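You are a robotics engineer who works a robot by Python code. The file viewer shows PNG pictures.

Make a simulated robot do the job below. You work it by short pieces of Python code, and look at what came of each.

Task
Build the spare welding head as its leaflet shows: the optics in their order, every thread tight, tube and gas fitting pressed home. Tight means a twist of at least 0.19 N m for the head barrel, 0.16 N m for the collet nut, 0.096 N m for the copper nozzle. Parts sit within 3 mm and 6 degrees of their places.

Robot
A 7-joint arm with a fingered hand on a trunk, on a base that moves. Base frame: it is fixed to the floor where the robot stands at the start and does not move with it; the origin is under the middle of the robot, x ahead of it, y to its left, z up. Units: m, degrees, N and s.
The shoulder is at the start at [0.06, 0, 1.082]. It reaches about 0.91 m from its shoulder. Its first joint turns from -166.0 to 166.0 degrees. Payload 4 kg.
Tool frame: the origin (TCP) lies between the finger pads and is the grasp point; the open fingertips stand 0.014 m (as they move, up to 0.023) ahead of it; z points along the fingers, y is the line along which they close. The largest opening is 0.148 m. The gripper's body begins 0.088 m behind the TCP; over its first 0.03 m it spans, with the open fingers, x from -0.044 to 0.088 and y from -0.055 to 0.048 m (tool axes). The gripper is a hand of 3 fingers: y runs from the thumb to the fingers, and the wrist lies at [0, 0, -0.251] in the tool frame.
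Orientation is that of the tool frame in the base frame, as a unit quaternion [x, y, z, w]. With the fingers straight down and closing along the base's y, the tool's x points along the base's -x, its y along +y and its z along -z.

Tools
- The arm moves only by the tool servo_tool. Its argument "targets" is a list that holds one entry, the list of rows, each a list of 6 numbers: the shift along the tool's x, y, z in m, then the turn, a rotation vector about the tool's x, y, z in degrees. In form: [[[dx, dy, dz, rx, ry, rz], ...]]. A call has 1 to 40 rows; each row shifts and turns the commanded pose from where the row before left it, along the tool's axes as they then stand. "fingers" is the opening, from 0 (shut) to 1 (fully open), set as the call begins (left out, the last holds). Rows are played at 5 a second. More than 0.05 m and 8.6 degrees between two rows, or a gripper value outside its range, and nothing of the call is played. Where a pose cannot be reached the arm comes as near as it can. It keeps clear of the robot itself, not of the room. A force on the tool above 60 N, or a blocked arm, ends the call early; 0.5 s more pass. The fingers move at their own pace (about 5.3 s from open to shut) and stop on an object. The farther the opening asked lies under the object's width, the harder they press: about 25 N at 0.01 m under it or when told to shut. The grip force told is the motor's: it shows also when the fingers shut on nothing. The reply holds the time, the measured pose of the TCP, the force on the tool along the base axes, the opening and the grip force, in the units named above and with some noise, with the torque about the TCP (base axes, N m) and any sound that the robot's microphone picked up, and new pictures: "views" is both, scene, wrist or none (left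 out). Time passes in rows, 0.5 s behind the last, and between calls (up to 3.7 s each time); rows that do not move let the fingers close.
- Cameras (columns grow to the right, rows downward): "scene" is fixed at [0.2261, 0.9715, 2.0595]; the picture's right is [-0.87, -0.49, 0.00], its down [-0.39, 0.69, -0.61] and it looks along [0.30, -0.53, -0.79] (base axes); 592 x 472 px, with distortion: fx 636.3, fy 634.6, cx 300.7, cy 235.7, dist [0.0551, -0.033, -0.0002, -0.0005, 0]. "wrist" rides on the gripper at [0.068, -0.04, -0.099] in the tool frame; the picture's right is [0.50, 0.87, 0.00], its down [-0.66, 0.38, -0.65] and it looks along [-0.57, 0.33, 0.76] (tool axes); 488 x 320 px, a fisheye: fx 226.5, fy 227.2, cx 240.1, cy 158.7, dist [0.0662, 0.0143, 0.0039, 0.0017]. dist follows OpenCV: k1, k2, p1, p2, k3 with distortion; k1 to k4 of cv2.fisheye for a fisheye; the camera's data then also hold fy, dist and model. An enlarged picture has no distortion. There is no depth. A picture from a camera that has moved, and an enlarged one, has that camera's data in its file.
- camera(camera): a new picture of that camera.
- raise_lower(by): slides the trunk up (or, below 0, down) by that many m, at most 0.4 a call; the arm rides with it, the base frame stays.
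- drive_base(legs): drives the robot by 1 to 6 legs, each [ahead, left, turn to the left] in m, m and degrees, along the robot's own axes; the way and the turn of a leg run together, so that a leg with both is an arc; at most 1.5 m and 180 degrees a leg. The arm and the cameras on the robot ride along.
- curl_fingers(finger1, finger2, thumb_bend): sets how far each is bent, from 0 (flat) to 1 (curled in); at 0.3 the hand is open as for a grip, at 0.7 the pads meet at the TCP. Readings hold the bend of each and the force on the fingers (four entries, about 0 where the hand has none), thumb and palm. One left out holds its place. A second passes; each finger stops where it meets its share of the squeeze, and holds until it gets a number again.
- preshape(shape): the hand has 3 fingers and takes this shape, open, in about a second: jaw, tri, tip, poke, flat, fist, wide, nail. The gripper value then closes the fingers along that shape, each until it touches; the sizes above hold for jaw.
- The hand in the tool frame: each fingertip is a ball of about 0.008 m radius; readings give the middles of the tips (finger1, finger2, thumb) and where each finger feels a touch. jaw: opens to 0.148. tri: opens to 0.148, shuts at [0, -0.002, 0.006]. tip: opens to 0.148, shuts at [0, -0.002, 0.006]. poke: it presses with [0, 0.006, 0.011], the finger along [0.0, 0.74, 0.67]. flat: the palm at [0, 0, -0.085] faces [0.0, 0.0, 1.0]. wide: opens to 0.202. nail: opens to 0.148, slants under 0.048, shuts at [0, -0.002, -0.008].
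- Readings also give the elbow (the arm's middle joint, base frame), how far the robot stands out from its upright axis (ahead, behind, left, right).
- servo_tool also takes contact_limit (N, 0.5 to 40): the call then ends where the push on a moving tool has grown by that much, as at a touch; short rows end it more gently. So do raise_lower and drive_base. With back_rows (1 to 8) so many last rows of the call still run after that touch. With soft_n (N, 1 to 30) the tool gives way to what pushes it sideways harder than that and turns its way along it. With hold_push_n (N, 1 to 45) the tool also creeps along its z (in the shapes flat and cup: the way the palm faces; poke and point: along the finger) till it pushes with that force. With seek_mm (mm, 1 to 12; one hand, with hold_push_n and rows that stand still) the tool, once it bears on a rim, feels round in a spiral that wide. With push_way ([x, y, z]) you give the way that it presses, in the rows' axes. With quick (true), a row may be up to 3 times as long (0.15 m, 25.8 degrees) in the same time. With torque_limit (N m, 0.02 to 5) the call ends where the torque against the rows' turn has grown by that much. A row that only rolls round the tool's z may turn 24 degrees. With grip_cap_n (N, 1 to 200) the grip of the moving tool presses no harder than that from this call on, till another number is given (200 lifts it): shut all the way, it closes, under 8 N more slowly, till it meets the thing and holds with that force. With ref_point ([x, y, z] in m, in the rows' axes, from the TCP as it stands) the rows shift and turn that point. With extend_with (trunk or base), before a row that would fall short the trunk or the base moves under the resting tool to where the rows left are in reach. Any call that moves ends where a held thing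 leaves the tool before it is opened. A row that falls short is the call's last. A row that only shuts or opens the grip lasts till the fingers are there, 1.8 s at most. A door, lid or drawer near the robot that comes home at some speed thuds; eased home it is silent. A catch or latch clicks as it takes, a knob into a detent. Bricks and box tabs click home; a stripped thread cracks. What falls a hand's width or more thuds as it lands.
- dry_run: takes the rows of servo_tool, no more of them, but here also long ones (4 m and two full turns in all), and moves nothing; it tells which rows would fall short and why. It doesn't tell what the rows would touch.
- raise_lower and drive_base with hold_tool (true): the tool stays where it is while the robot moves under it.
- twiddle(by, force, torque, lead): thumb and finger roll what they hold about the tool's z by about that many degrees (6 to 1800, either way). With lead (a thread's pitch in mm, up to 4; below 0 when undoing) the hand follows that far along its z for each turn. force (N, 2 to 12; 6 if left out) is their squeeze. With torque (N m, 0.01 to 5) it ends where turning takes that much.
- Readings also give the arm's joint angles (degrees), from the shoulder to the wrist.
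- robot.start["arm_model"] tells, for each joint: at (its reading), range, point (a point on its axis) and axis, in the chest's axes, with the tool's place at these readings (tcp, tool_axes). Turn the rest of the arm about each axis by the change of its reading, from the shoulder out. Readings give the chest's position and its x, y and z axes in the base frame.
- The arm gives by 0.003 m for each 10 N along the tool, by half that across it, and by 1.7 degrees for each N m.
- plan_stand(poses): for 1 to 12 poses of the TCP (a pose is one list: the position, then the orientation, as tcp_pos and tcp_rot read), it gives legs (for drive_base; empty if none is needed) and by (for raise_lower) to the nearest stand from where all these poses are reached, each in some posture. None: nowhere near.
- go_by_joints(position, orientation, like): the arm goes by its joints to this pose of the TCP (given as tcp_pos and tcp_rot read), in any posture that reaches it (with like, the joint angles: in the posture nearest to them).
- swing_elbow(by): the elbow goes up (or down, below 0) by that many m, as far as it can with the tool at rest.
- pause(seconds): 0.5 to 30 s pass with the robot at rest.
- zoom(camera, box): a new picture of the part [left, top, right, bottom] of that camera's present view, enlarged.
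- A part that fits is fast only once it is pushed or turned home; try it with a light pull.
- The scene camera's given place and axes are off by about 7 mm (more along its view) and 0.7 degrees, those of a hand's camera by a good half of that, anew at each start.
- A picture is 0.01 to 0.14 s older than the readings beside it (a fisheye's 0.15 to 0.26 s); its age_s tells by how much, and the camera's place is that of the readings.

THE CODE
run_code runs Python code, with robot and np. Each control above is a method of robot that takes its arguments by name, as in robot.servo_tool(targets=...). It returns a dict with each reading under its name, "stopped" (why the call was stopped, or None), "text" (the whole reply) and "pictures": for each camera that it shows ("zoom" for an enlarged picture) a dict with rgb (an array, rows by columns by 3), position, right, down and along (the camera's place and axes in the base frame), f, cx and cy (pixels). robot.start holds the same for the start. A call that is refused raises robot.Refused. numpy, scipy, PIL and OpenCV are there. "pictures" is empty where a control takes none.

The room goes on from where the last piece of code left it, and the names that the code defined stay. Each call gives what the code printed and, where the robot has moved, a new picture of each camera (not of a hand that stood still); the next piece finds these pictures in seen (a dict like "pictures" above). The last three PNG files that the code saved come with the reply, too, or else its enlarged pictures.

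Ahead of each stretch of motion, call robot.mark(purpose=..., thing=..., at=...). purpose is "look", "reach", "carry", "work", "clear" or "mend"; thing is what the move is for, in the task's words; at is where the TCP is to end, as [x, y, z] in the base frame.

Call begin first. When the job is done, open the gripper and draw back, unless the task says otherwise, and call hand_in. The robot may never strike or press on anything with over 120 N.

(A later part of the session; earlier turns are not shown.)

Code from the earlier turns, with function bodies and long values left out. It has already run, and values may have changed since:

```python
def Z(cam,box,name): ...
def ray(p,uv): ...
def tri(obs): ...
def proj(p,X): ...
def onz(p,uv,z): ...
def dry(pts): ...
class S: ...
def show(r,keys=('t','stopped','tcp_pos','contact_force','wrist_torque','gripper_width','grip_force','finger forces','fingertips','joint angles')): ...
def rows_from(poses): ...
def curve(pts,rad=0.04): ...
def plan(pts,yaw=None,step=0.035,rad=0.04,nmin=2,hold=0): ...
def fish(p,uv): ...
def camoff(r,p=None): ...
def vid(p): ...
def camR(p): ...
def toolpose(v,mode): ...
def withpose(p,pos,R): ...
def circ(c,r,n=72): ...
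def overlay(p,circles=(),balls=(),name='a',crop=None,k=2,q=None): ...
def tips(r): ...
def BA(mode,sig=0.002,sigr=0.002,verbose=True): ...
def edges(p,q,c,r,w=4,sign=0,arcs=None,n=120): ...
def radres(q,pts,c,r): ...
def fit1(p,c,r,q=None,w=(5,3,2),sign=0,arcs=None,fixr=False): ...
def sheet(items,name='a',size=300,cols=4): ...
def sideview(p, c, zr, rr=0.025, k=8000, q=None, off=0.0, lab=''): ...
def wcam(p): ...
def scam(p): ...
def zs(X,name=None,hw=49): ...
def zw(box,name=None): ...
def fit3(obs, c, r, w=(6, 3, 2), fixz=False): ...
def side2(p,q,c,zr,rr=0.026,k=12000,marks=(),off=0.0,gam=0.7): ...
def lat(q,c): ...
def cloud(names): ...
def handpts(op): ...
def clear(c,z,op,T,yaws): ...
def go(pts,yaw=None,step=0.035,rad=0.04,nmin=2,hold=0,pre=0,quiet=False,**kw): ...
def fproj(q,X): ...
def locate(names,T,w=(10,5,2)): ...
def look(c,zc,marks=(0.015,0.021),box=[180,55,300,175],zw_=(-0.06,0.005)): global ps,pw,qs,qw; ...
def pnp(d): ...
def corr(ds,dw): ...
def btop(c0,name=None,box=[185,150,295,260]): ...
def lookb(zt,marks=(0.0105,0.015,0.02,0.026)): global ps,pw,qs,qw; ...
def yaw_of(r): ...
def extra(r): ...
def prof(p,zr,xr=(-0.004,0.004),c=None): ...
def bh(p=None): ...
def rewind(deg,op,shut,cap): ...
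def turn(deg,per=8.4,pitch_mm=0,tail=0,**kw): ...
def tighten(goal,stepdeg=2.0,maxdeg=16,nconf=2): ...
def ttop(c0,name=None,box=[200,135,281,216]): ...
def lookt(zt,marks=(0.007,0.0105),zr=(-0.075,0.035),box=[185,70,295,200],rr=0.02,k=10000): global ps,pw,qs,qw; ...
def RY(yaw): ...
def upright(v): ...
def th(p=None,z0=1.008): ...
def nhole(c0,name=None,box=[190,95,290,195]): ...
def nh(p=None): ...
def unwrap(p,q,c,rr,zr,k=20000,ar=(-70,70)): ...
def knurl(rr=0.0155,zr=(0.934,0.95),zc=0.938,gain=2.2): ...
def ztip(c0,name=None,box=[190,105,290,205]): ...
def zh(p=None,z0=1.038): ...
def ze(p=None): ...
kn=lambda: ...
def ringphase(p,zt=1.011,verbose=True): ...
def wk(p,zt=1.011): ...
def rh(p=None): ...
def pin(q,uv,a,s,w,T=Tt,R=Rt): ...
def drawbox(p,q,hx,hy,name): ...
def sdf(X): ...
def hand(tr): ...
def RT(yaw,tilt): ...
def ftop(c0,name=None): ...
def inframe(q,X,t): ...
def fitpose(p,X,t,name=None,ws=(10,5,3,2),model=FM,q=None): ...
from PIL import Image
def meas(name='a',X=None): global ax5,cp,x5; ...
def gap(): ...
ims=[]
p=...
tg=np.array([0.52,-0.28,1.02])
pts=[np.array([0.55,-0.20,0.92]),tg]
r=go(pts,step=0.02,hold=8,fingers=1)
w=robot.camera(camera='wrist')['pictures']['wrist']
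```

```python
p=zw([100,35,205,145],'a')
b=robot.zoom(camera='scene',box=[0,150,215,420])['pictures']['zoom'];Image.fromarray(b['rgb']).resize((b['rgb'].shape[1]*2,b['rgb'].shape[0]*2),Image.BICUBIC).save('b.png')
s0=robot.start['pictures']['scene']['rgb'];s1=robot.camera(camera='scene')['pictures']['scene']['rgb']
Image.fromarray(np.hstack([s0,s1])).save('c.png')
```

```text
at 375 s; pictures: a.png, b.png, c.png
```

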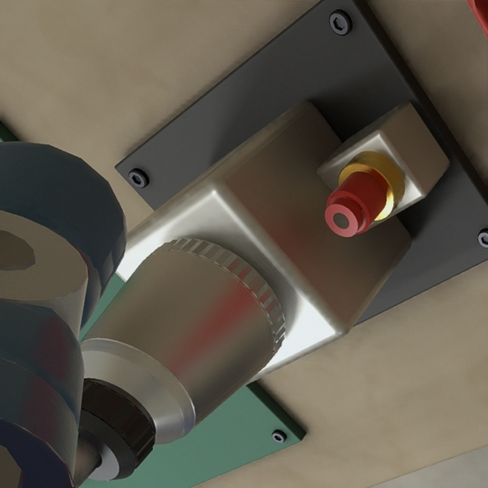

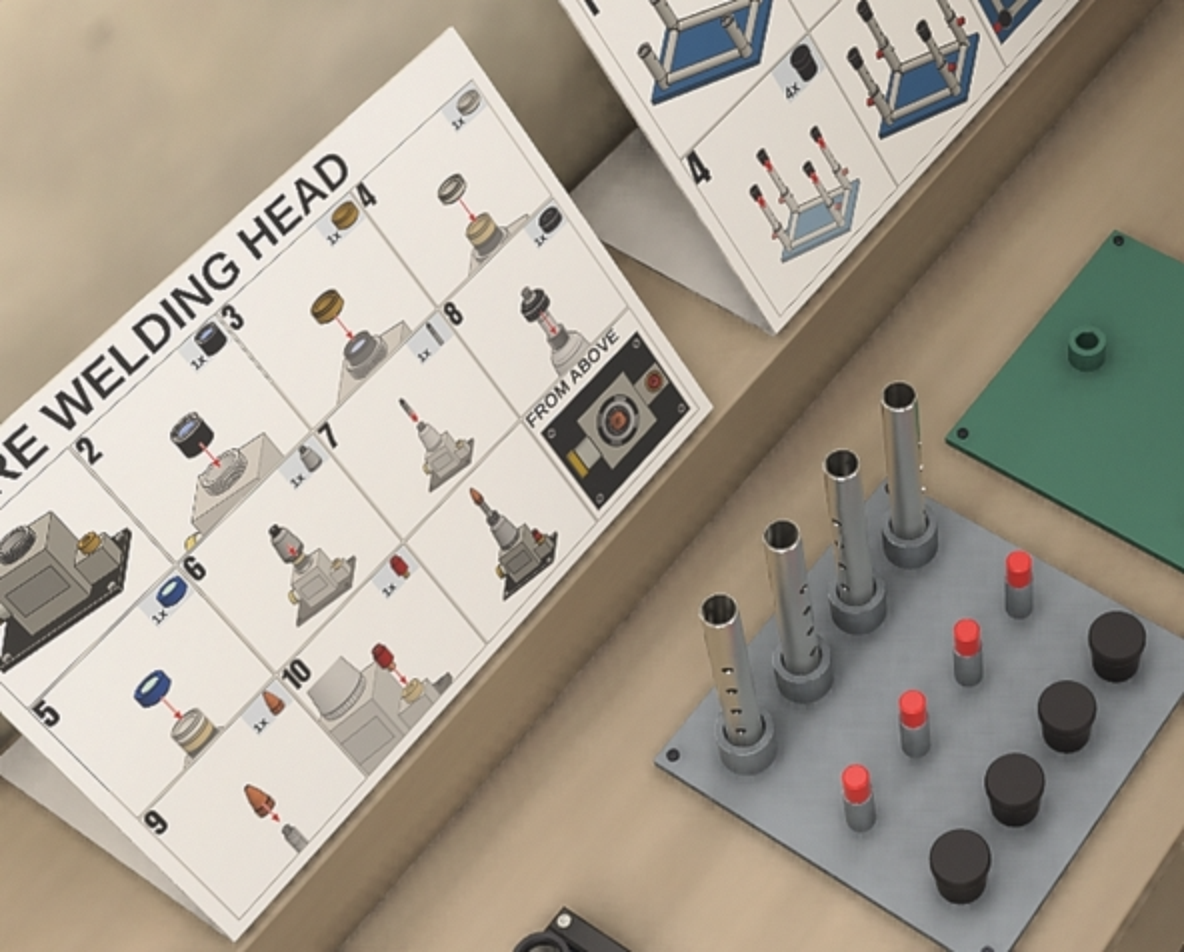

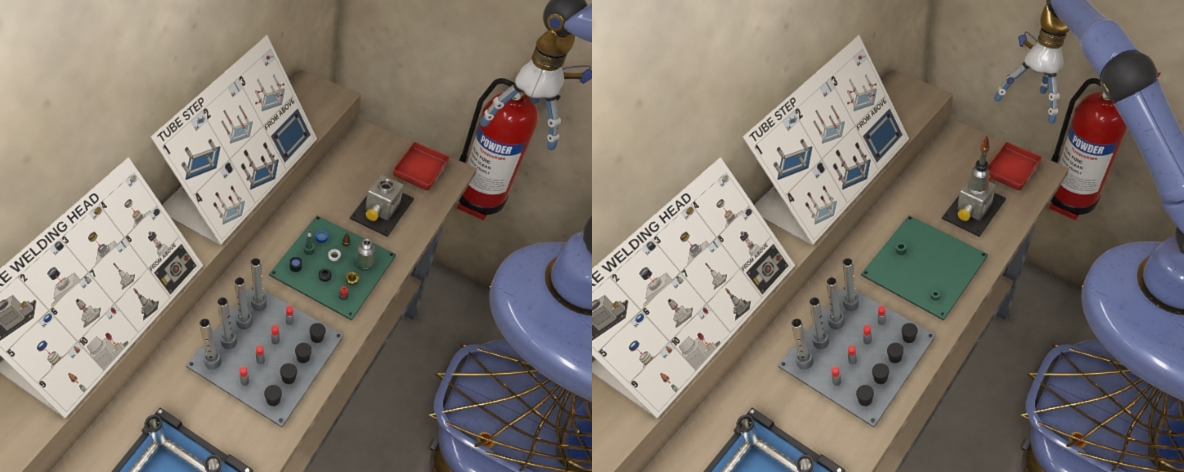

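Request:
hand_in()

```text
Handed in.
```

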